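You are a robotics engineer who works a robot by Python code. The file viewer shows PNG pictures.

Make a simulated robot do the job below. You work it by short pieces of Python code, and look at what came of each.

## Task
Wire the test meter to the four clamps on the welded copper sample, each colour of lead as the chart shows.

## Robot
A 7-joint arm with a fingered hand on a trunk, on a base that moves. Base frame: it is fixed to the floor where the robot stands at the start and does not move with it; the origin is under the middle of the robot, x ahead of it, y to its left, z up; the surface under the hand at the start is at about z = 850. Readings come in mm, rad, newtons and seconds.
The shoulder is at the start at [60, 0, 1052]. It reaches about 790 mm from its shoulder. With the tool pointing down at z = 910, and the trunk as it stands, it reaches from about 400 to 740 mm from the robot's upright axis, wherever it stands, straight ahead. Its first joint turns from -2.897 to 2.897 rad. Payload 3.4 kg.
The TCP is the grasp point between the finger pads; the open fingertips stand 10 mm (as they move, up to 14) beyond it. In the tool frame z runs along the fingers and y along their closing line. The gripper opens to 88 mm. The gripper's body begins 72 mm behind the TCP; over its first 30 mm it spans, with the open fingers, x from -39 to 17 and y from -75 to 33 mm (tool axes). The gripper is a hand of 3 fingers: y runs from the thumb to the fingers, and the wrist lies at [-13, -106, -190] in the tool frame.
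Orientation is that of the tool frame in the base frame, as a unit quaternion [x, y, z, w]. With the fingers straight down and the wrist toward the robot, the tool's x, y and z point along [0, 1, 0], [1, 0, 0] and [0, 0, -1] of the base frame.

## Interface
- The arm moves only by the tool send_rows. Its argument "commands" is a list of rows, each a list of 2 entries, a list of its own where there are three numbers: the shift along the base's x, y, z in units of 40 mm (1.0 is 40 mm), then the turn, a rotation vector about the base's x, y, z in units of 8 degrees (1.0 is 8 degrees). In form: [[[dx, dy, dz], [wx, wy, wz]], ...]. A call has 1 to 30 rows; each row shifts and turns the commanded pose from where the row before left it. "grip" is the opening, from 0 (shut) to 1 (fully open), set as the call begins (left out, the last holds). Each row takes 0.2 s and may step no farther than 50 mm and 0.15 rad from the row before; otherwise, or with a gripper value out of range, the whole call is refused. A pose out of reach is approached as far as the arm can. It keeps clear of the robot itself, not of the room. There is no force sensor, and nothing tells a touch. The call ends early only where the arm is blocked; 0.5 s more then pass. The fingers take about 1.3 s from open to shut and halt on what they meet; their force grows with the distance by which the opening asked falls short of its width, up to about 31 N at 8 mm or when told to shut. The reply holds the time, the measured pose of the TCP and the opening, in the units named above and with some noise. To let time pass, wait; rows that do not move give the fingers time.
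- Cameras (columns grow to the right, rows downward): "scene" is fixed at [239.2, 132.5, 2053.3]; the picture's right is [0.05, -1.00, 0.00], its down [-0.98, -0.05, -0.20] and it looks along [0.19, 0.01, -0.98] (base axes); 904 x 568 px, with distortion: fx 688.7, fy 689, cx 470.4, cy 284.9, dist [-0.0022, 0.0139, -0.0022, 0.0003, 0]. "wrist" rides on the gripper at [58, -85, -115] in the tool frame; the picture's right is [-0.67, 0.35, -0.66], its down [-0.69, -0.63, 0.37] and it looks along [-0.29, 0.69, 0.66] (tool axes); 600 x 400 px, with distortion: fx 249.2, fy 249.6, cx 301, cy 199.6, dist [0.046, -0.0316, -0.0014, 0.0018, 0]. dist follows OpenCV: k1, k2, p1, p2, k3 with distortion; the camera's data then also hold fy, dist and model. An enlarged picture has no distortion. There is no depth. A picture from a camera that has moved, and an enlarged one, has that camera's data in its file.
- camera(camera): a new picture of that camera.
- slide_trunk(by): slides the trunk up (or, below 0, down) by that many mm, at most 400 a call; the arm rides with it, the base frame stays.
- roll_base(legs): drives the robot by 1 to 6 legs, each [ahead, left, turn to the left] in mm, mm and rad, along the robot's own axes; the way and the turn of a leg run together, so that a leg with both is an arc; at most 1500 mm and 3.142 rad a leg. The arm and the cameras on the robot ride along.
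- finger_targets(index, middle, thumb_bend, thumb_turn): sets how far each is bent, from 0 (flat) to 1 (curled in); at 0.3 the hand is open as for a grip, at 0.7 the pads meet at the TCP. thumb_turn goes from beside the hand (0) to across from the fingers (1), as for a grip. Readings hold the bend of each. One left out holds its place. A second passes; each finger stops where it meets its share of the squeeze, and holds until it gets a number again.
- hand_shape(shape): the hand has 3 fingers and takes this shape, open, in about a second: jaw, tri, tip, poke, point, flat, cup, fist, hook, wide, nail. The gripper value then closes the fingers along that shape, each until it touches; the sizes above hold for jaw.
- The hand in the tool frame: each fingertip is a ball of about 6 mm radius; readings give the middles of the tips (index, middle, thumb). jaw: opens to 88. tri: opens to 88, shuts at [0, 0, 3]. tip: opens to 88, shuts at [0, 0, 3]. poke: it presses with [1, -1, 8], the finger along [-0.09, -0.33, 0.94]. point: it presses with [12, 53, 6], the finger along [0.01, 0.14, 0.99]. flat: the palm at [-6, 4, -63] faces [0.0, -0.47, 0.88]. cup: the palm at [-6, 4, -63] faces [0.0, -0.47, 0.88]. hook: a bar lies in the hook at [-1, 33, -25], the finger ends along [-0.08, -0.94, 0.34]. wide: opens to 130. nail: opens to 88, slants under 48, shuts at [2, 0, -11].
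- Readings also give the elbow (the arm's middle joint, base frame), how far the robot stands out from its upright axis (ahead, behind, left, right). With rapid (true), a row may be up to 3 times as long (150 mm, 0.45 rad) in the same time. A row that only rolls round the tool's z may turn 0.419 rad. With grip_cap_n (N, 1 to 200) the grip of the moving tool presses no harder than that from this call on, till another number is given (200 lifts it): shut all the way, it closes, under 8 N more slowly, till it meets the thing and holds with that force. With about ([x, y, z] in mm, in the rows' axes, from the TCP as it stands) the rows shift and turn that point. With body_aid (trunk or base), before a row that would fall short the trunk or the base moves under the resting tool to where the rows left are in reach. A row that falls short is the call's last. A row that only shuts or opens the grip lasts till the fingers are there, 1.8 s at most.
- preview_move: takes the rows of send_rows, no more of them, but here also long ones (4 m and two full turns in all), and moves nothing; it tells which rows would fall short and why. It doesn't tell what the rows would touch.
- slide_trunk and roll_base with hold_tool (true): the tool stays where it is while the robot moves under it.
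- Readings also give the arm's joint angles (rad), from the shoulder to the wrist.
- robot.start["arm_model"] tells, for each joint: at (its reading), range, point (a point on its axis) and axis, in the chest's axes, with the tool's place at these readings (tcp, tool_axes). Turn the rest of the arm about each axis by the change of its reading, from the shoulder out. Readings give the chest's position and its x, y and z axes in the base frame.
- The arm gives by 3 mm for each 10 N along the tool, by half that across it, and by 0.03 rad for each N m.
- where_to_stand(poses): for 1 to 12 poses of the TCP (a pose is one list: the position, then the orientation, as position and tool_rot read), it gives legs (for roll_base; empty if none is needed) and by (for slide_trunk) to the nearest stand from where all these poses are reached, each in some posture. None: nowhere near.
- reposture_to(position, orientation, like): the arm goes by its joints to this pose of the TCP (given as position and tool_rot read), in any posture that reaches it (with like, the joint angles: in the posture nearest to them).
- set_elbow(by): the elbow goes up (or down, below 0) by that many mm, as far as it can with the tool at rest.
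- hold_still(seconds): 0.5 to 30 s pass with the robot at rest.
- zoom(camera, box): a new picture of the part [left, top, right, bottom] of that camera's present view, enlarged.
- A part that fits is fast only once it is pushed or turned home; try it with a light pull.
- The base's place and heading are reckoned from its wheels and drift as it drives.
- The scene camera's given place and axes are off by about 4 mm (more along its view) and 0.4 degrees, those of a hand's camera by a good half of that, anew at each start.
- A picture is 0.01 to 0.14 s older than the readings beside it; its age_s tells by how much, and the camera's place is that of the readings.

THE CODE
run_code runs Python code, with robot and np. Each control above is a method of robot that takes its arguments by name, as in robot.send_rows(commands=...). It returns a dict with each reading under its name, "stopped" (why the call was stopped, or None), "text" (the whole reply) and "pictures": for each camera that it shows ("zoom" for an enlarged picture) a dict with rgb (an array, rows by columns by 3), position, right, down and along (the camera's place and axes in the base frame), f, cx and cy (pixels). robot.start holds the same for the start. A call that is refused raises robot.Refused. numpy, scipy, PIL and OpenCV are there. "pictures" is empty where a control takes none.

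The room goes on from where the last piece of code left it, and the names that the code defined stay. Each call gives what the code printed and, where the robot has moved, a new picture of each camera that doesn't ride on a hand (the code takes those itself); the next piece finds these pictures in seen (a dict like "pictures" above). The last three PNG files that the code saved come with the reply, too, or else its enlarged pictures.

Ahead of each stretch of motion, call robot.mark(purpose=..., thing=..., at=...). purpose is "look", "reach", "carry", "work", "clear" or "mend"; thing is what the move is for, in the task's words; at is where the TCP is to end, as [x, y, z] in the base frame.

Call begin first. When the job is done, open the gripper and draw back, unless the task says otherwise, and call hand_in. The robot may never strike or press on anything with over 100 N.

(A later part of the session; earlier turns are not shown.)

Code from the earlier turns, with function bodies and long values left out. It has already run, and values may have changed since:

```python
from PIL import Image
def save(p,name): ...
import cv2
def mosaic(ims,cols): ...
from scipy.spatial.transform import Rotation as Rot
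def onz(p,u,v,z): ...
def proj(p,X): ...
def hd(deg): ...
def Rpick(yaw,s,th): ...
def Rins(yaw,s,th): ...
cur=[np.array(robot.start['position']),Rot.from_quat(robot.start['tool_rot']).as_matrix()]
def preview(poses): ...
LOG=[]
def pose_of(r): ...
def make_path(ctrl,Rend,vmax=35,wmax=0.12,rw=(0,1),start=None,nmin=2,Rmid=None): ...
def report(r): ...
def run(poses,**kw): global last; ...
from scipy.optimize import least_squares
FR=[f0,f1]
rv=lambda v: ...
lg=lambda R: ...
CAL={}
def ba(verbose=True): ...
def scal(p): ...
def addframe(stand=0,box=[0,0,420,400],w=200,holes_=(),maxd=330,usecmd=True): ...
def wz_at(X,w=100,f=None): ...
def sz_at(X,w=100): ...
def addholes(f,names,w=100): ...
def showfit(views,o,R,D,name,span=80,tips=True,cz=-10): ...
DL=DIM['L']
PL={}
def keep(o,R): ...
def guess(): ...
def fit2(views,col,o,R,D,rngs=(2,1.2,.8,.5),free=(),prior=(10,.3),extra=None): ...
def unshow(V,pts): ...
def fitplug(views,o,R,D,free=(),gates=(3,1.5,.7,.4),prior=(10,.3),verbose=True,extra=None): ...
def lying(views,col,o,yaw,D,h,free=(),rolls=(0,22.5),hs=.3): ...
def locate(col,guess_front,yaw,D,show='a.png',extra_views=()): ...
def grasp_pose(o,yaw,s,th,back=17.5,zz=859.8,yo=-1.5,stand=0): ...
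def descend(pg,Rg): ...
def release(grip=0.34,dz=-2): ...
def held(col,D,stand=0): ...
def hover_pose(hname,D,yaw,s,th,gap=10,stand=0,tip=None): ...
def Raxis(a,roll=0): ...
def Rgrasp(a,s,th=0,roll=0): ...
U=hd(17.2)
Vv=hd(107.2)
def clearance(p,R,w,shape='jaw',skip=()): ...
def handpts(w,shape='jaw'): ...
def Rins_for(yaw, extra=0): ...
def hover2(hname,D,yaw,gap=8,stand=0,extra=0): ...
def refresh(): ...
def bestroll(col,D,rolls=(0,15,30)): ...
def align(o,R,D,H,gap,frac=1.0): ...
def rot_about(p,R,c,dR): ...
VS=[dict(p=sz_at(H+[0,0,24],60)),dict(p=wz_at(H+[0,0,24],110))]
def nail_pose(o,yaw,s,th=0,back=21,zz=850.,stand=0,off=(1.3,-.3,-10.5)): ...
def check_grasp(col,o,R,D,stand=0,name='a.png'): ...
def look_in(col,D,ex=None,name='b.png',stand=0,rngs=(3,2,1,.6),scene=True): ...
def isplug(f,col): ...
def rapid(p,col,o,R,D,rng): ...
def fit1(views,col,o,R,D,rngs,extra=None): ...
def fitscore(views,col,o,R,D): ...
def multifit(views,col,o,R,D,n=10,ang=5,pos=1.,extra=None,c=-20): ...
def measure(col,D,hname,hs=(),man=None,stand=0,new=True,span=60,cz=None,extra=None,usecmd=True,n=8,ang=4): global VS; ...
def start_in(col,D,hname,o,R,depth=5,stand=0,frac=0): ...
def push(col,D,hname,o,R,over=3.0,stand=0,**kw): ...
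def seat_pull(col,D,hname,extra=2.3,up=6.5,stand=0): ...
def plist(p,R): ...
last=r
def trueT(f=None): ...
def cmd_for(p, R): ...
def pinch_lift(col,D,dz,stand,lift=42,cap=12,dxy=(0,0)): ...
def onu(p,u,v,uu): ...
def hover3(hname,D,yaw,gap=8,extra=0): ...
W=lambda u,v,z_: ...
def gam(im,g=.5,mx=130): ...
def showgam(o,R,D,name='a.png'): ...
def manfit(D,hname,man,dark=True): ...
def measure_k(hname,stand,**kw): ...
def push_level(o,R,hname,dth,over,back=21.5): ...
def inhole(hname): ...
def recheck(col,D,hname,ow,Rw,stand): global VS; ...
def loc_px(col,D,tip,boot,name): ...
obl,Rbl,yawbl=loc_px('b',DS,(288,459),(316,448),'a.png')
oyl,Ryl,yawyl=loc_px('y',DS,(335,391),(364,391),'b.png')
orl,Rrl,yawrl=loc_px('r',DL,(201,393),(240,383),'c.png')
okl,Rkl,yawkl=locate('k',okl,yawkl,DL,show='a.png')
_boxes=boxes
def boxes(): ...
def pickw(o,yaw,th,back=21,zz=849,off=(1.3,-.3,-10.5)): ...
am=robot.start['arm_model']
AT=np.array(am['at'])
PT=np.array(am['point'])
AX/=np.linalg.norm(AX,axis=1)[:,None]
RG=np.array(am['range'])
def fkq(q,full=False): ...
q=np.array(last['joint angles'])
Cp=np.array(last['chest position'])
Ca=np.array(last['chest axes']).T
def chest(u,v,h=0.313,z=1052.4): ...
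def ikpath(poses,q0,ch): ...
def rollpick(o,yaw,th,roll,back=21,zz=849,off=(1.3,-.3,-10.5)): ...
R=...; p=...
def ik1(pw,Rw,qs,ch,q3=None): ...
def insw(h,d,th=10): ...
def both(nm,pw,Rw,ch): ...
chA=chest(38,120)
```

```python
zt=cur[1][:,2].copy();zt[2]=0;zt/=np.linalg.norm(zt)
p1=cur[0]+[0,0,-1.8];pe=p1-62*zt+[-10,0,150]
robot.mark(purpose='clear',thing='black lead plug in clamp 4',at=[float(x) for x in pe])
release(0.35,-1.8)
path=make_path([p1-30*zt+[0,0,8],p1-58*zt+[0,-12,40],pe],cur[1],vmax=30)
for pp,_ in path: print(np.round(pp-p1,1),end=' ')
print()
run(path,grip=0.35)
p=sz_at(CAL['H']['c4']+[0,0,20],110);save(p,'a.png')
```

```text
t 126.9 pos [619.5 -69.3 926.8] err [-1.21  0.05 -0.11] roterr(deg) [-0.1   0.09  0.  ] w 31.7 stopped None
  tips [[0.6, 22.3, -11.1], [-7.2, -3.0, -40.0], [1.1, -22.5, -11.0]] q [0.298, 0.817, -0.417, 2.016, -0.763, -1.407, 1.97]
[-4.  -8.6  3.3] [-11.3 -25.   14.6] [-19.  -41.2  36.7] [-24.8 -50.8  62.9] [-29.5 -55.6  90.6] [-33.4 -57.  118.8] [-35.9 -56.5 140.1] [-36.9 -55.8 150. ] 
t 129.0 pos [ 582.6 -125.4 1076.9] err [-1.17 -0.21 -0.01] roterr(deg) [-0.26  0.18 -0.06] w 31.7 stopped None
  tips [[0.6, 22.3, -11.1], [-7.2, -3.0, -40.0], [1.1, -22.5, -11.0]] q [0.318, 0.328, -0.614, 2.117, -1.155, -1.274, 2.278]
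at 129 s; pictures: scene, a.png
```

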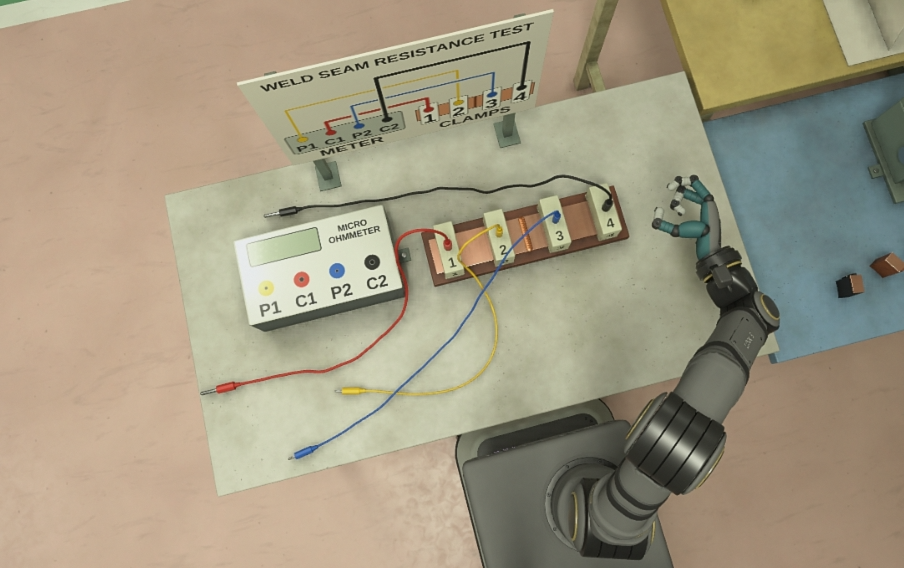

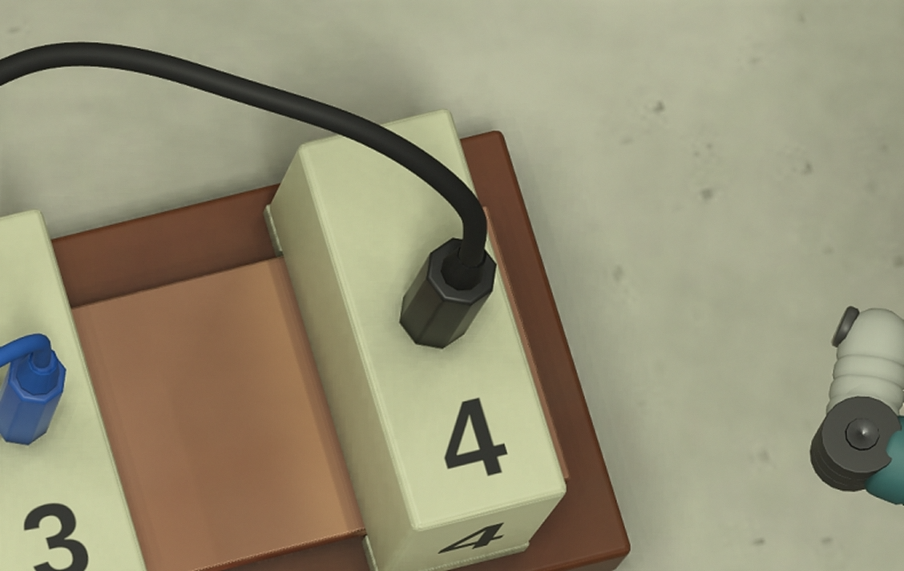

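```python
Sx=scal(seen['scene'])
for px in ((778,350),(218,495),(165,196),(684,71)):
    X=onz(Sx,*px,849.2);print(X@U,X@Vv)
pk,Rk=rollpick(okl,yawkl,10,5)
for u0,v0 in ((40,90),(40,105),(40,120)):
    ch=chest(u0,v0);print(u0,v0,ik1(pk-[0,0,3],Rk,[-0.5, 1.14, -0.6, 0.97, 0.81, 0.62, -0.07],ch))
ch=chest(40,100)
ph,Rh=rollpick(okl,yawkl,5,5);ph=ph+W(-12,22,125)
qh,e=ik1(ph,Rh,[-0.5, 1.14, -0.6, 0.97, 0.81, 0.62, -0.07],ch);print(qh,e)
qa=np.array(last['joint angles'])
for t in np.linspace(0,1,11):
    p_,R_=fkq(qa*(1-t)+qh*t);p_=ch[0]+ch[1]@p_;R_=ch[1]@R_
    Hh,nm=handpts(30,'nail');X=p_+Hh[:,:3]@R_.T
    print('%.1f u%.0f v%.0f z%.0f'%(t,p_@U,p_@Vv,p_[2]),'lowest %.0f'%(X[:,2]-Hh[:,3]).min(),'z',np.round(R_[:,2],2),{k:v for k,v in clearance(p_,R_,30,'nail').items() if k in('meter','board')})
```

```text
255.77239200163123 -492.3136927934586
259.1092504159684 500.05157561345476
802.4229620173882 499.02313850369
801.3235437928168 -495.970797145726
40 90 (array([-0.54,  1.17, -0.6 ,  0.92,  0.76,  0.63,  0.04]), np.float64(5.320677218923573e-06))
40 105 (array([-0.52,  1.15, -0.6 ,  0.96,  0.79,  0.62, -0.02]), np.float64(1.9039198800631196e-06))
40 120 (array([-0.5 ,  1.14, -0.6 ,  0.99,  0.83,  0.61, -0.08]), np.float64(1.310988109396104e-06))
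[-0.56  0.98 -0.6   0.8   0.45  0.9   0.24] 1.4369409756180552e-05
0.0 u527 v-94 z1077 lowest 1046 z [ 0.43  0.89 -0.13] {'meter': (233.7, 'thb1.0'), 'board': (195.1, 'idx2.0')}
0.1 u580 v-118 z1074 lowest 1055 z [ 0.55  0.78 -0.3 ] {'meter': (245.3, 'thb1.0'), 'board': (147.4, 'idx2.0')}
0.2 u630 v-133 z1074 lowest 1061 z [ 0.64  0.64 -0.43] {'meter': (253.8, 'thb1.0'), 'board': (102.2, 'idx1.0')}
0.3 u673 v-135 z1076 lowest 1060 z [ 0.69  0.49 -0.54] {'meter': (253.0, 'thb1.0'), 'board': (60.0, 'idx1.0')}
0.4 u710 v-121 z1074 lowest 1057 z [ 0.7   0.36 -0.62] {'meter': (235.8, 'body3.0'), 'board': (22.5, 'idx2.0')}
0.5 u740 v-89 z1066 lowest 1051 z [ 0.66  0.25 -0.71] {'meter': (213.0, 'cam0.0'), 'board': (-11.2, 'idx2.0')}
0.6 u761 v-40 z1052 lowest 1039 z [ 0.57  0.19 -0.8 ] {'meter': (178.8, 'thb1.0'), 'board': (-13.3, 'mid2.2')}
0.7 u772 v27 z1033 lowest 1024 z [ 0.44  0.16 -0.88] {'meter': (135.5, 'thb1.0'), 'board': (-19.2, 'body0.0')}
0.8 u767 v110 z1011 lowest 1008 z [ 0.27  0.14 -0.95] {'meter': (104.7, 'thb1.0'), 'board': (-23.2, 'body0.0')}
0.9 u745 v203 z990 lowest 994 z [ 0.08  0.12 -0.99] {'meter': (78.8, 'thb1.0'), 'board': (-22.2, 'body0.0')}
1.0 u702 v301 z974 lowest 977 z [-0.11  0.06 -0.99] {'meter': (53.2, 'thb1.0'), 'board': (28.0, 'mid3.0')}
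at 129 s; pictures: none, as the robot has not moved
```

```python
def simjoint(qa,qh,ch,verbose=False):
    res=[]
    for t in np.linspace(0,1,21):
        p_,R_=fkq(qa*(1-t)+qh*t);p_=ch[0]+ch[1]@p_;R_=ch[1]@R_
        Hh,nm=handpts(30,'nail');X=p_+Hh[:,:3]@R_.T;c=clearance(p_,R_,30,'nail')
        res.append((p_@U,p_@Vv,p_[2],(X[:,2]-Hh[:,3]).min(),c['board'][0],c['meter'][0]))
    res=np.array(res)
    if verbose: print(np.round(res[::2]))
    return res
for (u,v,z) in ((560,250,1030),(520,250,1040),(520,180,1050),(480,200,1050)):
  for q3 in (-.6,-.2):
    ph=W(u,v,z);qh,e=ik1(ph,Rh,[-0.5, .6, -0.6, 1.7, 0.5, 0.8, 0],ch,q3=q3)
    r_=simjoint(qa,qh,ch);print((u,v,z),np.round(qh,2),'maxu %.0f lowest %.0f board %.0f'%(r_[:,0].max(),r_[:,3].min(),r_[:,4].min()))
```

```text
(560, 250, 1030) [-0.84  0.24 -0.6   1.72  0.04  0.67  0.35] maxu 662 lowest 1033 board 54
(560, 250, 1030) [-0.49  0.2  -0.2   1.72 -0.13  0.67  0.46] maxu 662 lowest 1033 board 52
(520, 250, 1040) [-0.93  0.06 -0.6   1.87 -0.16  0.68  0.52] maxu 643 lowest 1043 board 74
(520, 250, 1040) [-0.54  0.05 -0.2   1.87 -0.21  0.68  0.55] maxu 643 lowest 1043 board 74
(520, 180, 1050) [-0.76 -0.03 -0.6   1.92 -0.09  0.68  0.29] maxu 626 lowest 1046 board 93
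(520, 180, 1050) [-0.35 -0.02 -0.2   1.92 -0.07  0.68  0.27] maxu 626 lowest 1046 board 93
(480, 200, 1050) [-0.9  -0.19 -0.6   2.06 -0.33  0.71  0.55] maxu 614 lowest 1046 board 106
(480, 200, 1050) [-0.45 -0.16 -0.2   2.06 -0.19  0.69  0.44] maxu 614 lowest 1046 board 106
at 129 s; pictures: none, as the robot has not moved
```

```python
LASTS=sz_at(okl-10*hd(yawkl),100)
robot.mark(purpose='reach',thing='black lead, free plug',at=[float(x) for x in pk])
r=robot.roll_base(legs=[[6,200,0]]);last=r;LOG.append(r);cur[0],cur[1]=pose_of(r);print(r['text'])
ch=(np.array(r['chest position']),np.array(r['chest axes']).T);qa=np.array(r['joint angles'])
pm=W(540,235,1030);qh,e=ik1(pm,Rh,[-0.5,.3,-0.4,1.7,0,0.7,0.4],ch,q3=-.45);print(qh,e)
rs=simjoint(qa,qh,ch,True);print(rs[:,4].min())
```

```text
clock: 130.7
position: [527.4, 70.5, 1076.1]
tool_rot: [0.639, 0.394, 0.555, -0.358]
width: 31.7
shape: nail
bend: [0.66, 0.93, 0.46, 1.0]
fingertips: [[0.6, 22.3, -11.1], [-7.2, -3.0, -40.0], [1.1, -22.5, -11.0]]
joint angles: [0.318, 0.33, -0.614, 2.117, -1.154, -1.276, 2.278]
elbow: [174.8, 110.0, 1290.3]
trunk travel left (down, up): [-525.0, 65.0]
robot x, y, heading: [7.0, 108.4, 0.317]
stands out: [507.0, 252.0, 271.0, 319.0]
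chest position: [5.8, 110.6, 1052.2]
chest axes: [[0.9507, 0.3101, 0.0004], [-0.3101, 0.9507, 0.0007], [-0.0001, -0.0008, 1.0]]
[-0.7   0.13 -0.45  1.83 -0.07  0.65  0.39] 6.081088649022888e-06
[[ 525.  -88. 1076. 1045.  196.  230.]
 [ 562.  -81. 1075. 1054.  163.  219.]
 [ 593.  -70. 1075. 1064.  134.  207.]
 [ 618.  -54. 1074. 1061.  109.  193.]
 [ 635.  -31. 1071. 1058.   90.  174.]
 [ 645.   -1. 1065. 1054.   77.  153.]
 [ 645.   36. 1057. 1048.   71.  130.]
 [ 635.   79. 1048. 1042.   73.  112.]
 [ 615.  129. 1039. 1038.   86.  107.]
 [ 583.  182. 1032. 1036.  111.  106.]
 [ 540.  235. 1030. 1033.  150.  102.]]
70.8
at 131 s; pictures: scene, 1052_zoom.png
```

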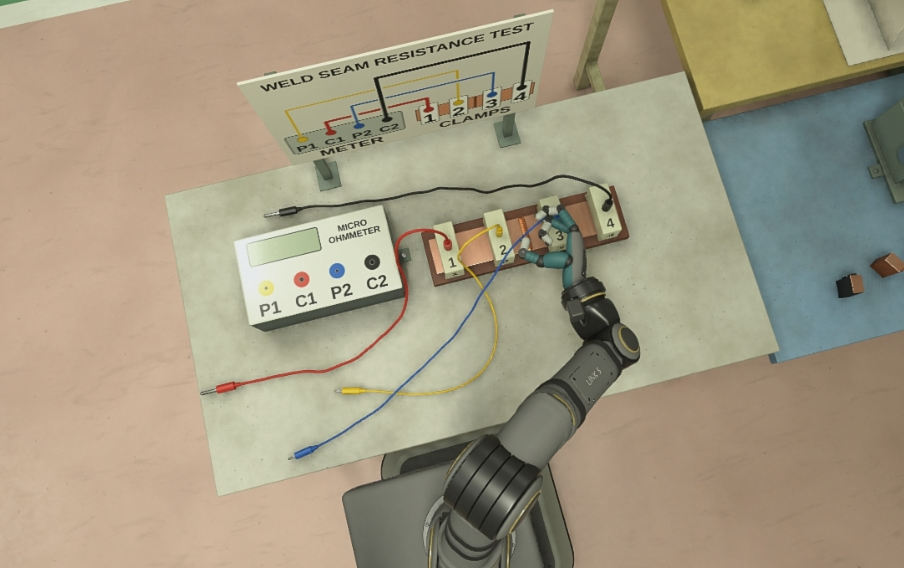

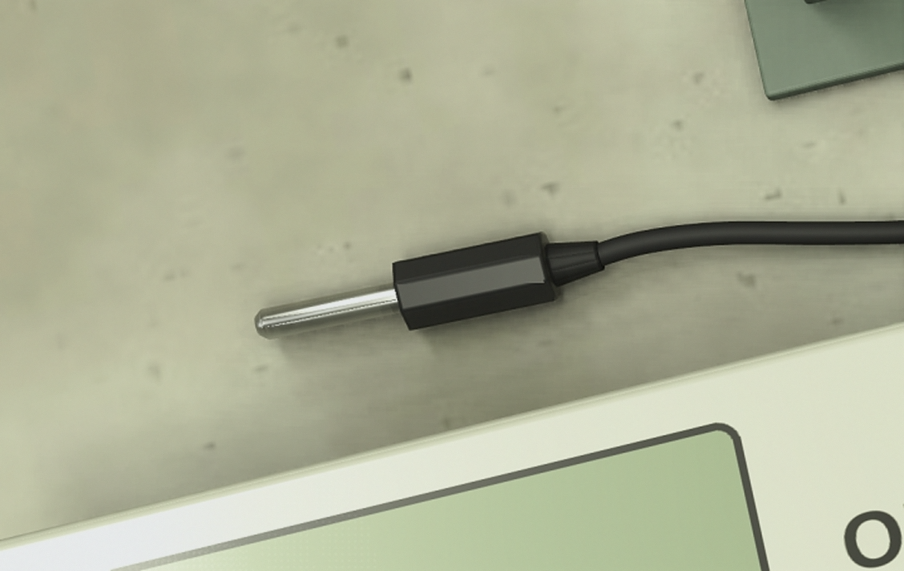

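```python
r=robot.reposture_to(position=[float(x) for x in pm],orientation=[float(x) for x in Rot.from_matrix(Rh).as_quat()],like=[float(x) for x in qh])
last=r;LOG.append(r);print(r['text']);cur[0],cur[1]=pm.copy(),Rh.copy();report(r)
w=robot.camera(camera='wrist')['pictures']['wrist'];Image.fromarray(cv2.resize(w['rgb'],None,fx=2,fy=2,interpolation=cv2.INTER_CUBIC)).save('a.png')
```

```text
clock: 134.0
position: [445.4, 384.7, 1028.9]
tool_rot: [0.608, 0.792, -0.005, -0.062]
width: 31.7
shape: nail
bend: [0.65, 0.93, 0.46, 1.0]
fingertips: [[0.6, 22.3, -11.1], [-7.2, -3.0, -40.0], [1.1, -22.5, -11.0]]
joint angles: [-0.641, 0.12, -0.394, 1.829, -0.079, 0.641, 0.394]
elbow: [112.7, 171.9, 1307.7]
trunk travel left (down, up): [-525.0, 65.0]
robot x, y, heading: [7.0, 108.2, 0.317]
stands out: [560.0, 252.0, 271.0, 270.0]
chest position: [5.8, 111.4, 1051.8]
chest axes: [[0.9507, 0.3102, 0.0003], [-0.3102, 0.9507, -0.0007], [-0.0005, 0.0006, 1.0]]
t 134.0 pos [ 445.4  384.7 1028.9] err [-0.96  0.53 -1.1 ] roterr(deg) [ 0.35 -0.14  0.  ] w 31.7 stopped None
  tips [[0.6, 22.3, -11.1], [-7.2, -3.0, -40.0], [1.1, -22.5, -11.0]] q [-0.641, 0.12, -0.394, 1.829, -0.079, 0.641, 0.394]
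at 134 s; pictures: scene, a.png
```

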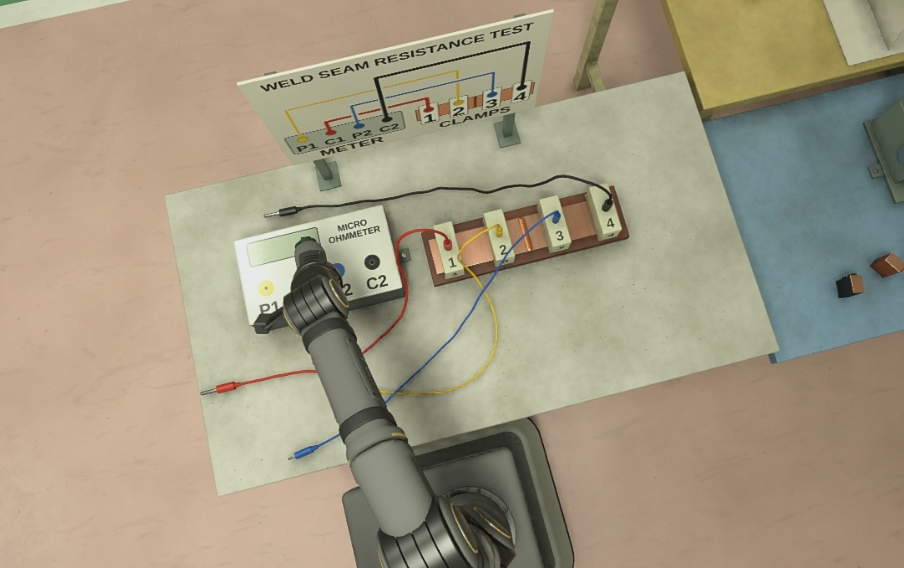

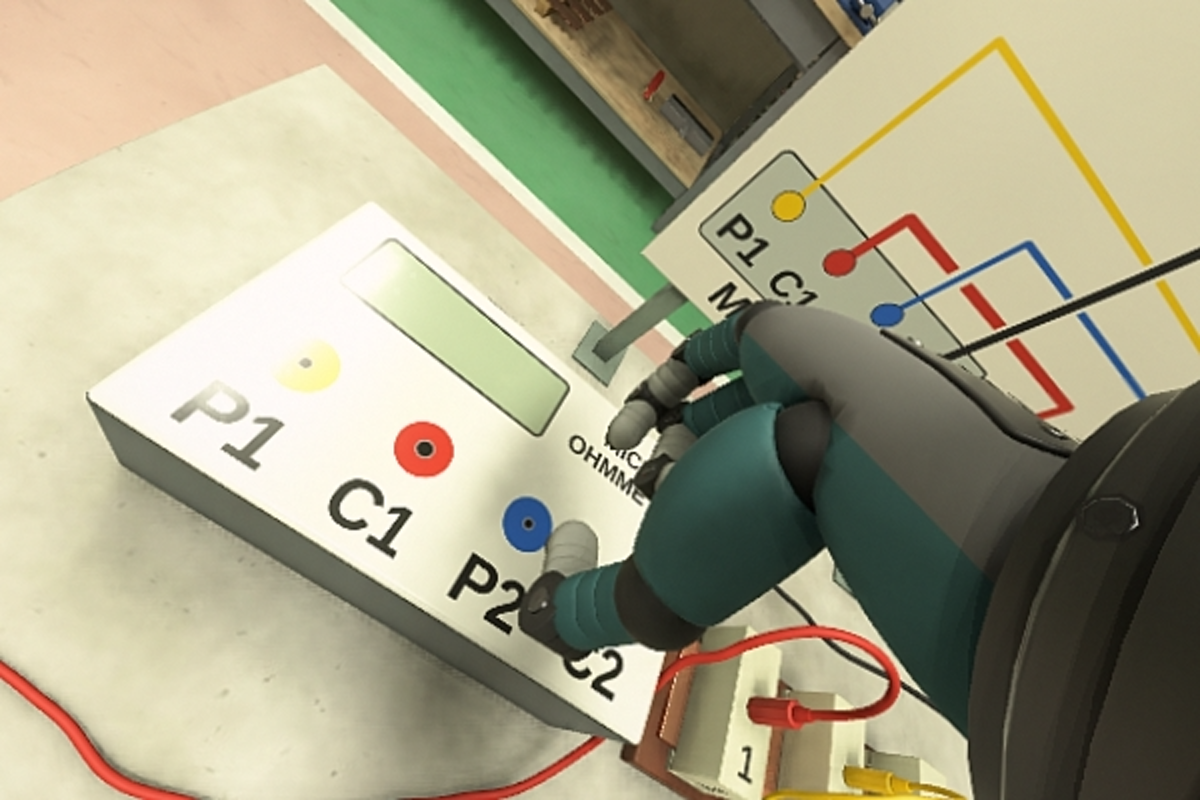

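```python
print('standguess' in CAL)
f=addframe(stand=2,box=[0,0,600,400],maxd=450,usecmd=False);print(len(f['M']));ba(1)
Image.fromarray(mosaic(addholes(f,['P1','C1','P2'],w=70),2)).save('c.png')
```

```text
False
264
scene [ 0.15 -0.04 -1.05  2.83 -1.7  -4.91] tz 849.21+-0.19 zc 911.61 zm 930.00+-5.00 mount [0.08 1.44 1.17 0.49 0.2  0.44] sd [0.16 0.27 0.16 0.61 0.52 0.56] nom [-0.74  0.3   0.99  1.44  1.92 -0.35] stands [ 0.46  1.41 -5.82 -0.45 -1.   -4.21]
 true-cmd [-0.6   0.83 -0.7 ] [ 0.35 -0.22  0.02] true-meas [0.36 0.31 0.4 ] [ 0.   -0.08  0.02] true-pic [-0.56 -0.48 -0.18] [-0.07 -0.03 -0.02] med 0.06 264 {}
P1 (299, 198) (np.float64(307.79630698211196), np.float64(193.69821119446047), np.float64(46.97365358396169))
C1 (298, 197) (np.float64(312.0447222222222), np.float64(197.72583333333333), np.float64(67.70275002573075))
P2 (299, 198) (np.float64(316.94418164616843), np.float64(200.84011352885526), np.float64(36.68534037984474))
at 134 s; pictures: c.png
```

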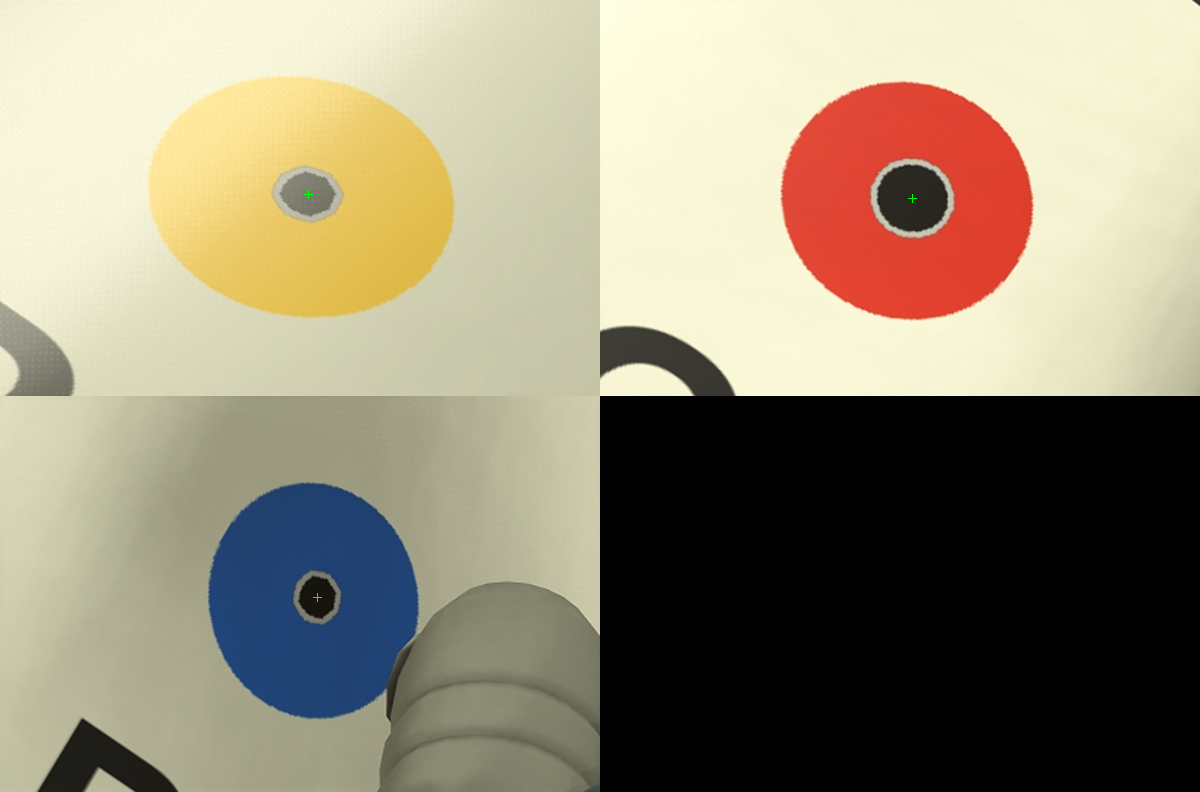

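```python
ba(1);print(CAL['H'])
print({k:(round(CAL['H'][k]@U,1),round(CAL['H'][k]@Vv,1)) for k in CAL['H']})
ims=[]
for X in (W(660,371,CAL['zm']),W(752,240,960)):
    a=sz_at(X,70);b=wz_at(X,80)
    for q in (a,b):
        im=q['rgb'].copy();u,v=proj(q,X);cv2.drawMarker(im,(int(u),int(v)),(255,0,255),cv2.MARKER_CROSS,12);ims.append(im)
    globals().setdefault('PP',[]).append((a,b))
print([i.shape for i in ims])
Image.fromarray(np.vstack([np.hstack([ims[0],np.pad(ims[1],((0,ims[0].shape[0]-ims[1].shape[0]),(0,0),(0,0)))]),np.hstack([ims[2],np.pad(ims[3],((0,ims[2].shape[0]-ims[3].shape[0]),(0,0),(0,0)))])])).save('a.png')
```

```text
scene [ 0.29  0.08 -1.01  2.74 -1.58 -4.93] tz 849.20+-0.19 zc 911.60 zm 934.37+-0.30 mount [0.08 1.43 1.18 0.47 0.18 0.46] sd [0.16 0.27 0.16 0.61 0.52 0.56] nom [-0.74  0.3   0.99  1.44  1.92 -0.35] stands [ 0.46  1.4  -5.81 -0.56 -1.   -4.24]
 true-cmd [-0.6   0.83 -0.79] [ 0.36 -0.24  0.02] true-meas [0.36 0.31 0.31] [ 0.01 -0.11  0.02] true-pic [-0.56 -0.48 -0.27] [-0.06 -0.06 -0.02] med 0.06 264 {'P1': array([-0.08,  0.01]), 'C1': array([-0.04, -0.  ]), 'P2': array([0.02, 0.14])}
{'P1': array([441.62, 484.15, 934.37]), 'C1': array([459.17, 426.78, 934.37]), 'P2': array([476.77, 369.26, 934.37]), 'C2': array([494.39, 311.98, 934.37]), 'c1': array([532.4 , 187.77, 911.6 ]), 'c2': array([558.75, 101.74, 911.6 ]), 'c3': array([588.03,   6.2 , 911.6 ]), 'c4': array([614.33, -79.81, 911.6 ])}
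{'P1': (np.float64(565.0), np.float64(331.9)), 'C1': (np.float64(564.8), np.float64(271.9)), 'P2': (np.float64(564.6), np.float64(211.8)), 'C2': (np.float64(564.5), np.float64(151.8)), 'c1': (np.float64(564.1), np.float64(21.9)), 'c2': (np.float64(563.8), np.float64(-68.0)), 'c3': (np.float64(563.6), np.float64(-168.0)), 'c4': (np.float64(563.3), np.float64(-257.9))}
[(571, 904, 3), (396, 600, 3), (571, 904, 3), (396, 600, 3)]
at 134 s; pictures: a.png
```

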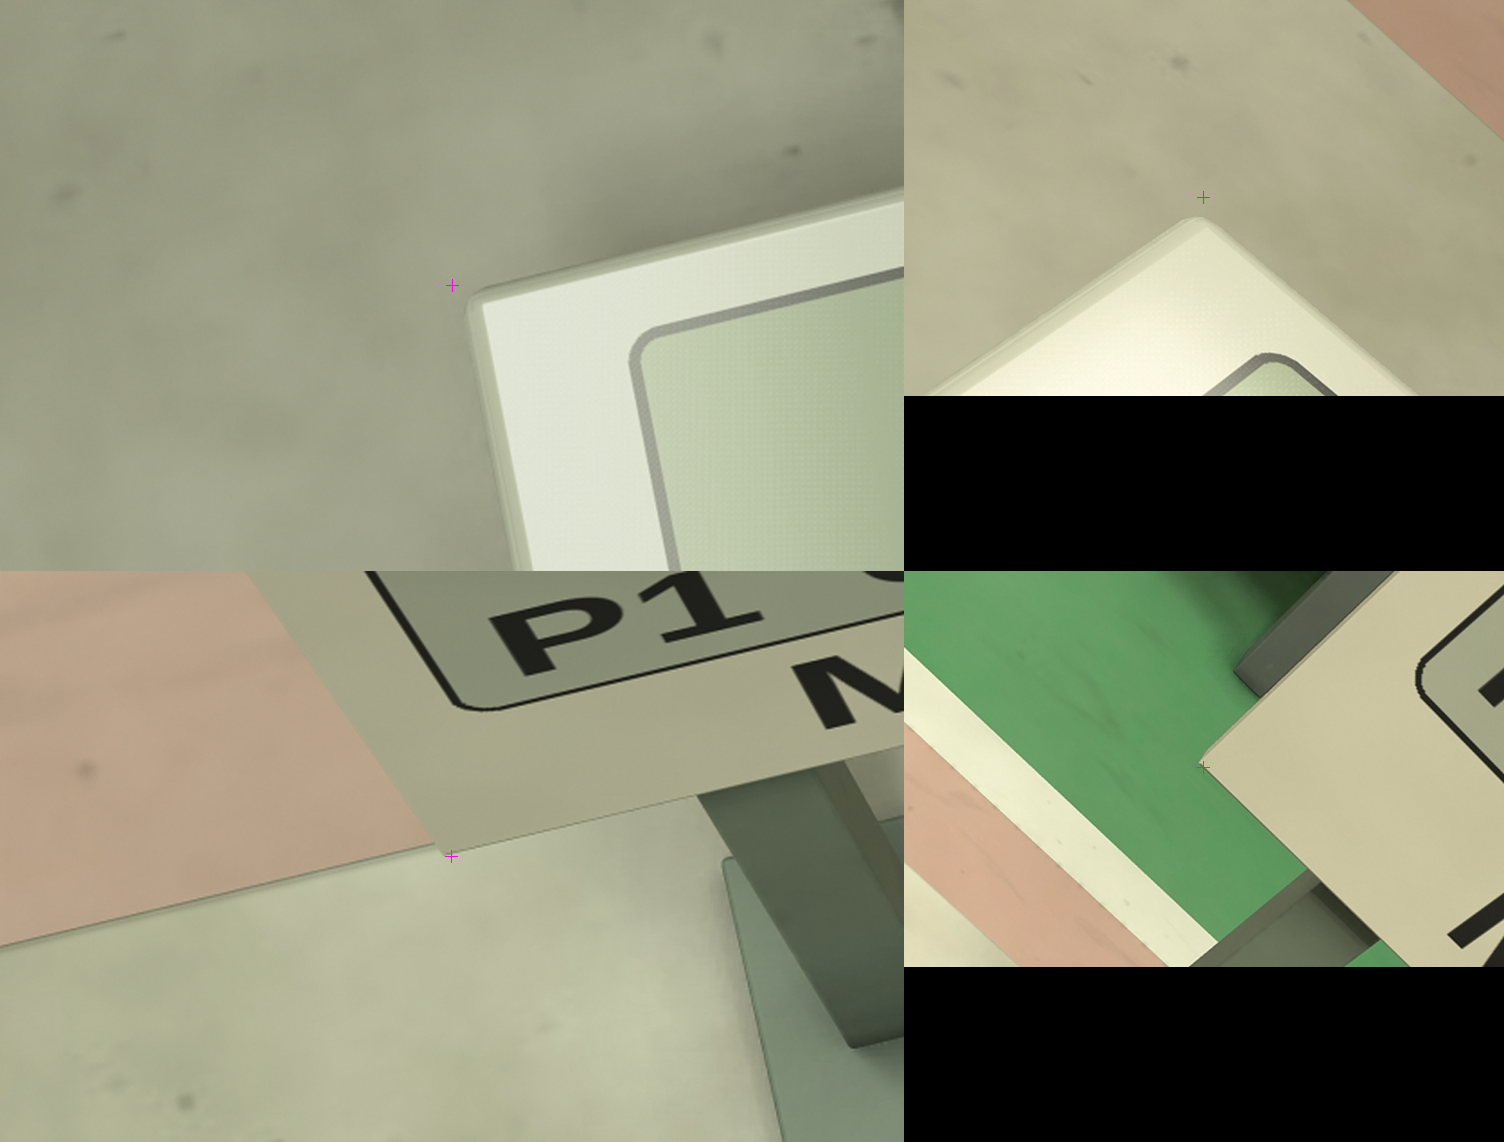

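```python
def boxes():
    B=_boxes();B['meter']=(np.array([508,111,850]),np.array([659.5,371,934.6]))
    B['board']=(np.array([751,-181,959]),np.array([760,242,1250]));B['foot']=(np.array([737,179,850]),np.array([785,223,858]));B['post']=(np.array([750,190,850]),np.array([775,212,960]))
    return B
_hp2=handpts
def handpts(w,shape='nail'):
    H_,nm=_hp2(w,shape);k=[i for i,n in enumerate(nm) if not n.startswith('body')];H_=list(H_[k]);nm=[nm[i] for i in k]
    ax=np.array([0,.6,.8]);e1=np.array([1.,0,0]);e2=np.cross(ax,e1)
    for c,r_ in (((-13,-42.7,-106.6),27.5),((-13,-46,-111),28.5),((-13,-54,-121),35),((-13,-63,-133),35),((-13,-80,-156),40),((-13,-106,-190),45)):
        for a in np.linspace(0,2*np.pi,24,endpoint=False): H_.append(np.r_[np.array(c)+r_*(np.cos(a)*e1+np.sin(a)*e2),0]);nm.append('ring%d'%c[2])
    for y,z in ((-30,-76.8),(-35,-78.3),(-40.5,-80.3),(-45,-82.3),(-49.7,-84.8),(-53,-86.8),(-56.1,-89),(-59.4,-92.7),(-10,-70),(10,-62)):
        for dx in (-26,-20,-12,0,12,20,26): H_.append(np.array([-12+dx,y,z-12*(1-np.sqrt(1-(dx/27)**2)),0]));nm.append('heel%d'%y)
    for y,z in ((33,-80),(15,-95),(-10,-110)):
        for x in (-26,0,12): H_.append(np.array([x,y-4,z+4,5]));nm.append('back%d'%y)
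    return np.array(H_),nm
def clr(p,R,w=26,keys=('meter','board','table')): return {k:v for k,v in clearance(p,R,w,'nail').items() if k in keys}
def graspw(o,yaw,th,roll=0,back=21,off=(1.5,-.3,-10.3)):
    Rg=rv(hd(yaw)*np.radians(roll))@Rpick(yaw,1,th);return o-back*hd(yaw)-Rg@np.array(off),Rg
for roll in (5,7,9):
    pg,Rg=graspw(okl,yawkl,9,roll);print(roll,pg,clr(pg,Rg),[round((pg+Rg@t)[2]-CAL['tz'],1) for t in ([.6,19.5,-11],[1.1,-19.7,-11])])
pg,Rg=graspw(okl,yawkl,9,7)
pw0,Rw0=trueT()
pa=pg+W(2,16,85)
wp=make_path([pw0+W(110,65,0),pa+W(3,10,75),pa+W(0,0,20),pg+W(1.5,14,30),pg+[0,0,5]],Rg,start=(pw0,Rw0),vmax=32,rw=(0,.8))
for p_,R_ in wp: print(np.round([p_@U,p_@Vv,p_[2]]),clr(p_,R_,28))
```

```text
5 [599.65 477.7  846.85] {'meter': (3.9, 'ring-106'), 'table': (0.0, 'idx0.0'), 'board': (29.0, 'back15')} [np.float64(6.9), np.float64(10.4)]
7 [599.3  477.6  846.88] {'meter': (5.8, 'ring-106'), 'table': (-0.7, 'idx1.0'), 'board': (28.2, 'back15')} [np.float64(6.2), np.float64(11.0)]
9 [598.95 477.51 846.92] {'meter': (8.2, 'ring-106'), 'table': (-1.8, 'idx1.0'), 'board': (27.6, 'back15')} [np.float64(5.5), np.float64(11.7)]
[ 549.  238. 1029.] {'meter': (97.3, 'idx0.0'), 'table': (182.3, 'idx0.0'), 'board': (144.3, 'idx2.0')}
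[ 569.  249. 1028.] {'meter': (96.6, 'idx0.0'), 'table': (181.6, 'idx0.0'), 'board': (124.3, 'idx2.0')}
[ 597.  263. 1026.] {'meter': (94.2, 'idx0.0'), 'table': (179.2, 'idx0.0'), 'board': (99.0, 'idx2.0')}
[ 625.  275. 1021.] {'meter': (89.4, 'idx0.0'), 'table': (174.4, 'idx0.0'), 'board': (76.2, 'idx2.0')}
[ 653.  285. 1012.] {'meter': (81.6, 'idx0.0'), 'table': (165.4, 'idx0.0'), 'board': (57.4, 'mid3.0')}
[678. 293. 997.] {'meter': (70.1, 'thb0.0'), 'table': (150.1, 'idx0.0'), 'board': (35.5, 'back33')}
[698. 296. 974.] {'meter': (49.4, 'thb0.6'), 'table': (126.6, 'idx0.0'), 'board': (19.4, 'back33')}
[709. 295. 945.] {'meter': (24.9, 'thb1.0'), 'table': (97.8, 'idx1.0'), 'board': (11.6, 'back33')}
[714. 293. 915.] {'meter': (11.9, 'thb1.2'), 'table': (67.3, 'idx1.0'), 'board': (7.1, 'back33')}
[715. 288. 884.] {'meter': (9.9, 'thb2.0'), 'table': (36.7, 'idx1.0'), 'board': (5.6, 'back33')}
[714. 283. 862.] {'meter': (9.5, 'thb2.0'), 'table': (14.1, 'idx1.0'), 'board': (16.5, 'back15')}
[714. 279. 852.] {'meter': (9.1, 'thb2.0'), 'table': (4.1, 'idx1.0'), 'board': (24.0, 'back15')}
at 134 s; pictures: none, as the robot has not moved
```

```python
pg,Rg=graspw(okl,yawkl,9,6);pa=pg+W(1.5,26,85)
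wp=make_path([pw0+W(110,70,0),pa+W(3,6,75),pa+W(0,0,20),pg+W(1,27,22),pg+[0,0,5]],Rg,start=(pw0,Rw0),vmax=32,rw=(0,.8))
print([min(v[0] for v in clr(p_,R_,28,('meter','board')).values()) for p_,R_ in wp])
FR[-1]['cmd']=(cur[0].copy(),cur[1].copy())
# reposture leaves no command offset to speak of: rows start from the measured pose
path=[cmd_for(p_,R_) for p_,R_ in wp]
print(path[-1][0],pg)
r=preview(path)
```

```text
[97.3, 96.8, 94.9, 83.4, 66.9, 47.6, 31.3, 23.0, 16.7, 10.4, 9.0, 8.7, 8.4]
[598.6  480.35 852.65] [599.47 477.65 846.86]
every row is in reach
fingertips at the last pose, as now bent (base frame): [[621.0, 486.0, 861.0], [603.0, 468.0, 891.0], [579.0, 474.0, 866.0]]
at 134 s; pictures: scene
```

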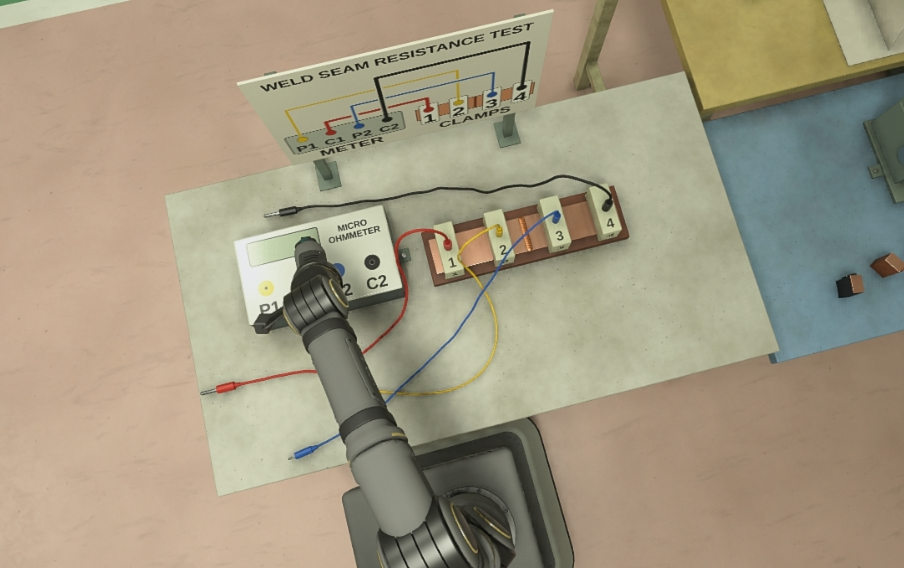

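```python
run(path,grip=0.29)
KTHR=75
o,R=check_grasp('k',okl,Rkl,DL,2)
pT,RT=trueT();print(pT,pg,clr(pT,RT))
```

```text
t 137.1 pos [598.  481.2 852.6] err [-0.6   0.85 -0.05] roterr(deg) [-0.21 -0.09  0.31] w 25.8 stopped None
  tips [[1.7, 18.7, -9.8], [-7.2, -3.0, -40.0], [1.1, -19.6, -11.5]] q [-0.33, 1.105, -0.195, 0.878, 0.206, 0.62, 0.257]
scene [ 0.33  0.09 -1.08  2.72 -1.58 -4.93] tz 849.22+-0.19 zc 911.61 zm 934.38+-0.30 mount [0.08 1.45 1.19 0.48 0.21 0.46] sd [0.16 0.27 0.16 0.6  0.52 0.56] nom [-0.73  0.3   1.01  1.42  1.93 -0.33] stands [ 0.45  1.42 -5.83 -0.51 -0.85 -4.67]
 true-cmd [-0.41  1.14 -0.77] [-0.15 -0.07  0.27] true-meas [ 0.19  0.29 -0.72] [ 0.06  0.02 -0.04] true-pic [ 0.22 -0.46  0.68] [0.06 0.07 0.04] med 0.05 47 {}
o [594.42 497.59 858.31] axis [-0.262, 0.965, 0.01] tip [586.59 526.44 858.6 ] sd [0.23 0.08 0.53] [(190, 0.06), (76, 0.18)] {}
tip: back 20.2 side 19.5 above table 10.5
tip: back 33.2 side -2.2 above table 41.2
tip: back 21.1 side -18.8 above table 16.3
plug above table 9.089007918567972 in tool [21.22 -0.79 -3.26] [0.99 0.   0.14]
[599.93 477.84 851.88] [599.47 477.65 846.86] {'meter': (9.8, 'thb2.0'), 'table': (4.6, 'idx0.0'), 'board': (23.7, 'back15')}
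at 137 s; pictures: scene, a.png
```

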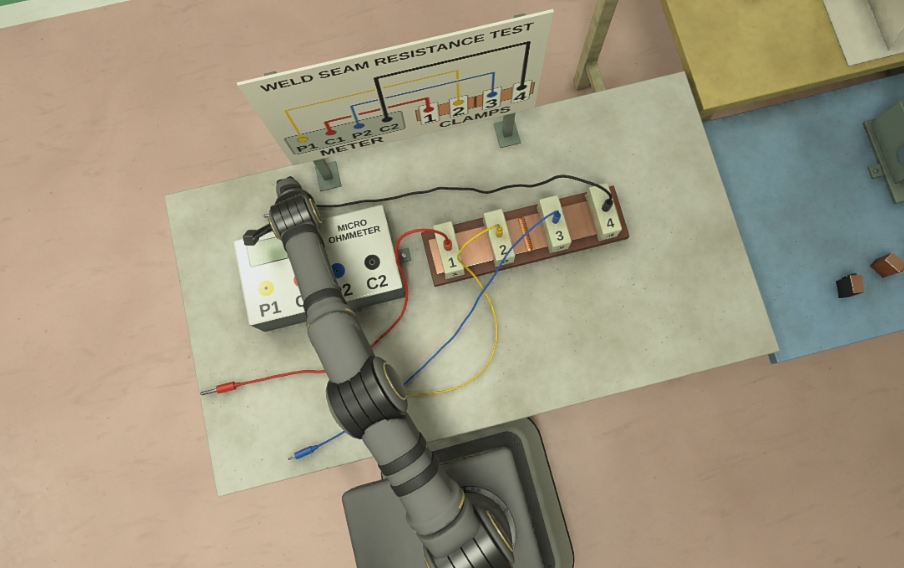

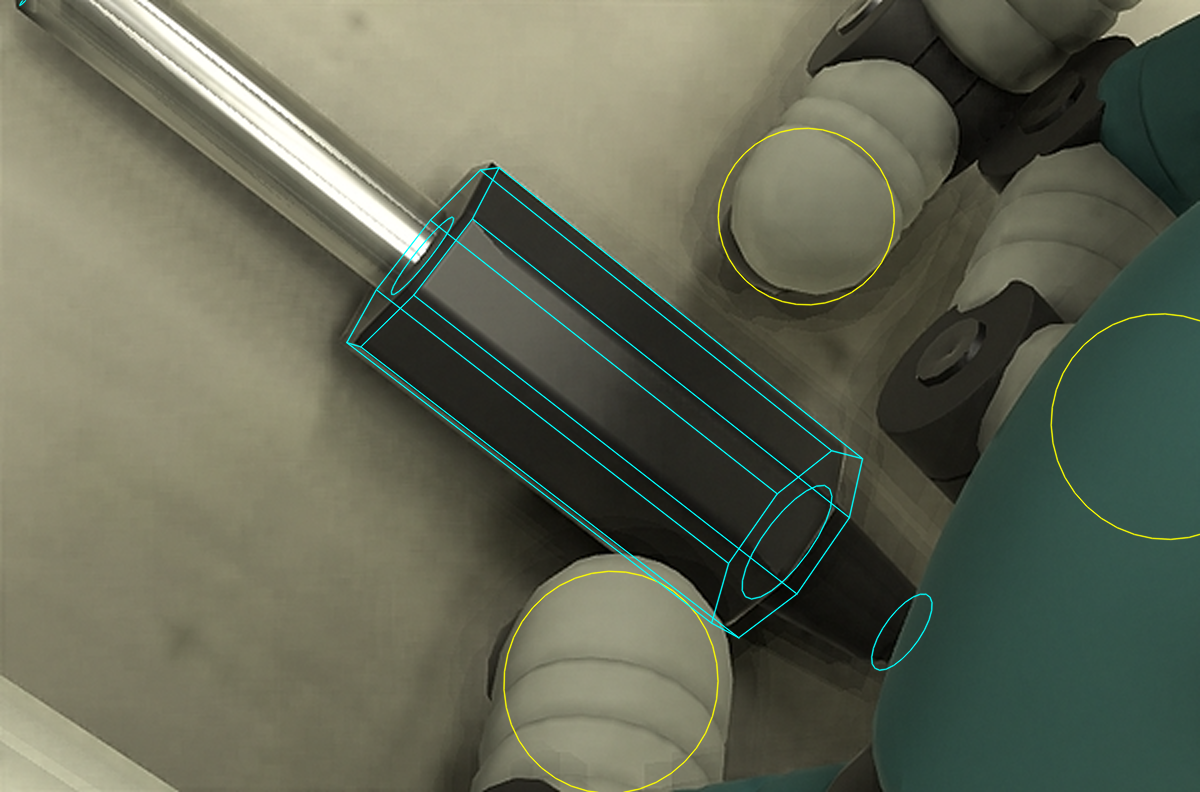

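```python
def pinch_lift(col,D,dz,stand,lift=42,cap=12,dxy=(0,0),side=np.zeros(3),scene=True):
    p0=cur[0]+[dxy[0],dxy[1],dz];R_=cur[1]
    run([(p0,R_)]*7,grip=0,grip_cap_n=5)
    PL['o']=PL['o']-R_.T@np.array([dxy[0],dxy[1],dz])
    run([(p0+[0,0,d]+side*max(0,(d-4)/(lift-4)),R_) for d in (0,0,4,12,20,28,36,lift)],grip=0,grip_cap_n=cap)
    f=addframe(stand=stand,box=[0,0,600,400],maxd=450,usecmd=False);ba(1)
    o,R=guess();s=np.sign(PL['R'][0,2])
    vv=([dict(p=sz_at(o-15*R[:,2],70))] if scene else [])+[dict(p=wz_at(o-(15 if s<0 else 5)*R[:,2],130 if s<0 else 220))]
    o,R=multifit(vv,col,o,R,D,n=10,ang=7,c=-21);keep(o,R);showfit(vv,o,R,D,'b.png',span=80,cz=-10)
    global VS;VS=vv
    print('in tool',PL['o'],np.round(PL['R'][:,2],3).tolist(),'above table',o[2]-CAL['tz'])
    for t in last['fingertips'][::2]:
        d=np.array(t)-PL['o'];s=d@PL['R'][:,2];print('   tip along %.1f'%s,'off',d-s*PL['R'][:,2],end='')
    print();return o,R
robot.mark(purpose='carry',thing='black lead, free plug, to socket C2',at=[float(x) for x in CAL['H']['C2']+[0,0,60]])
o,R=pinch_lift('k',DL,-3.8,2,lift=42,cap=12,side=W(0,13,0))
```

```text
t 139.0 pos [598.6 479.7 849.4] err [-0.   -0.65  0.55] roterr(deg) [-0.21 -0.09  0.31] w 9.1 stopped None
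  tips [[3.4, 9.1, -9.7], [-7.0, -3.2, -47.0], [1.2, -14.6, -12.1]] q [-0.33, 1.112, -0.195, 0.88, 0.206, 0.613, 0.257]
t 141.2 pos [595.4 492.6 890.9] err [ 0.64 -0.17  0.05] roterr(deg) [-0.21 -0.09  0.31] w 8.4 stopped None
  tips [[2.5, 8.9, -10.1], [-7.3, -1.7, -49.1], [2.3, -12.6, -12.4]] q [-0.354, 1.072, -0.215, 0.82, 0.192, 0.714, 0.295]
scene [ 0.34  0.08 -1.09  2.74 -1.61 -4.96] tz 849.24+-0.19 zc 911.63 zm 934.39+-0.30 mount [0.1  1.47 1.22 0.42 0.22 0.48] sd [0.16 0.27 0.16 0.6  0.52 0.55] nom [-0.72  0.32  1.03  1.38  1.93 -0.31] stands [ 0.45  1.42 -5.84 -0.62 -0.84 -4.68]
 true-cmd [ 0.59  0.46 -1.72] [-0.18 -0.21  0.25] true-meas [-0.05  0.63 -1.77] [ 0.03 -0.12 -0.07] true-pic [-0.56 -0.88  0.25] [0.04 0.04 0.03] med 0.05 105 {}
scores [166, 166, 153, 136, 117, 117] tip spread [0.0, 14.8, 13.5, 19.3, 19.3]
o [593.71 509.59 892.04] axis [-0.205, 0.971, -0.123] tip [587.58 538.62 888.36] sd [0.43 0.08 0.73] [(196, 0.09)] {}
in tool [20.4   1.75 -0.1 ] [0.963, 0.072, 0.261] above table 42.79985201830743
   tip along -19.3 off [ 0.71  8.54 -4.95]   tip along -21.7 off [  2.76 -12.79  -6.64]
at 141 s; pictures: scene, b.png
```

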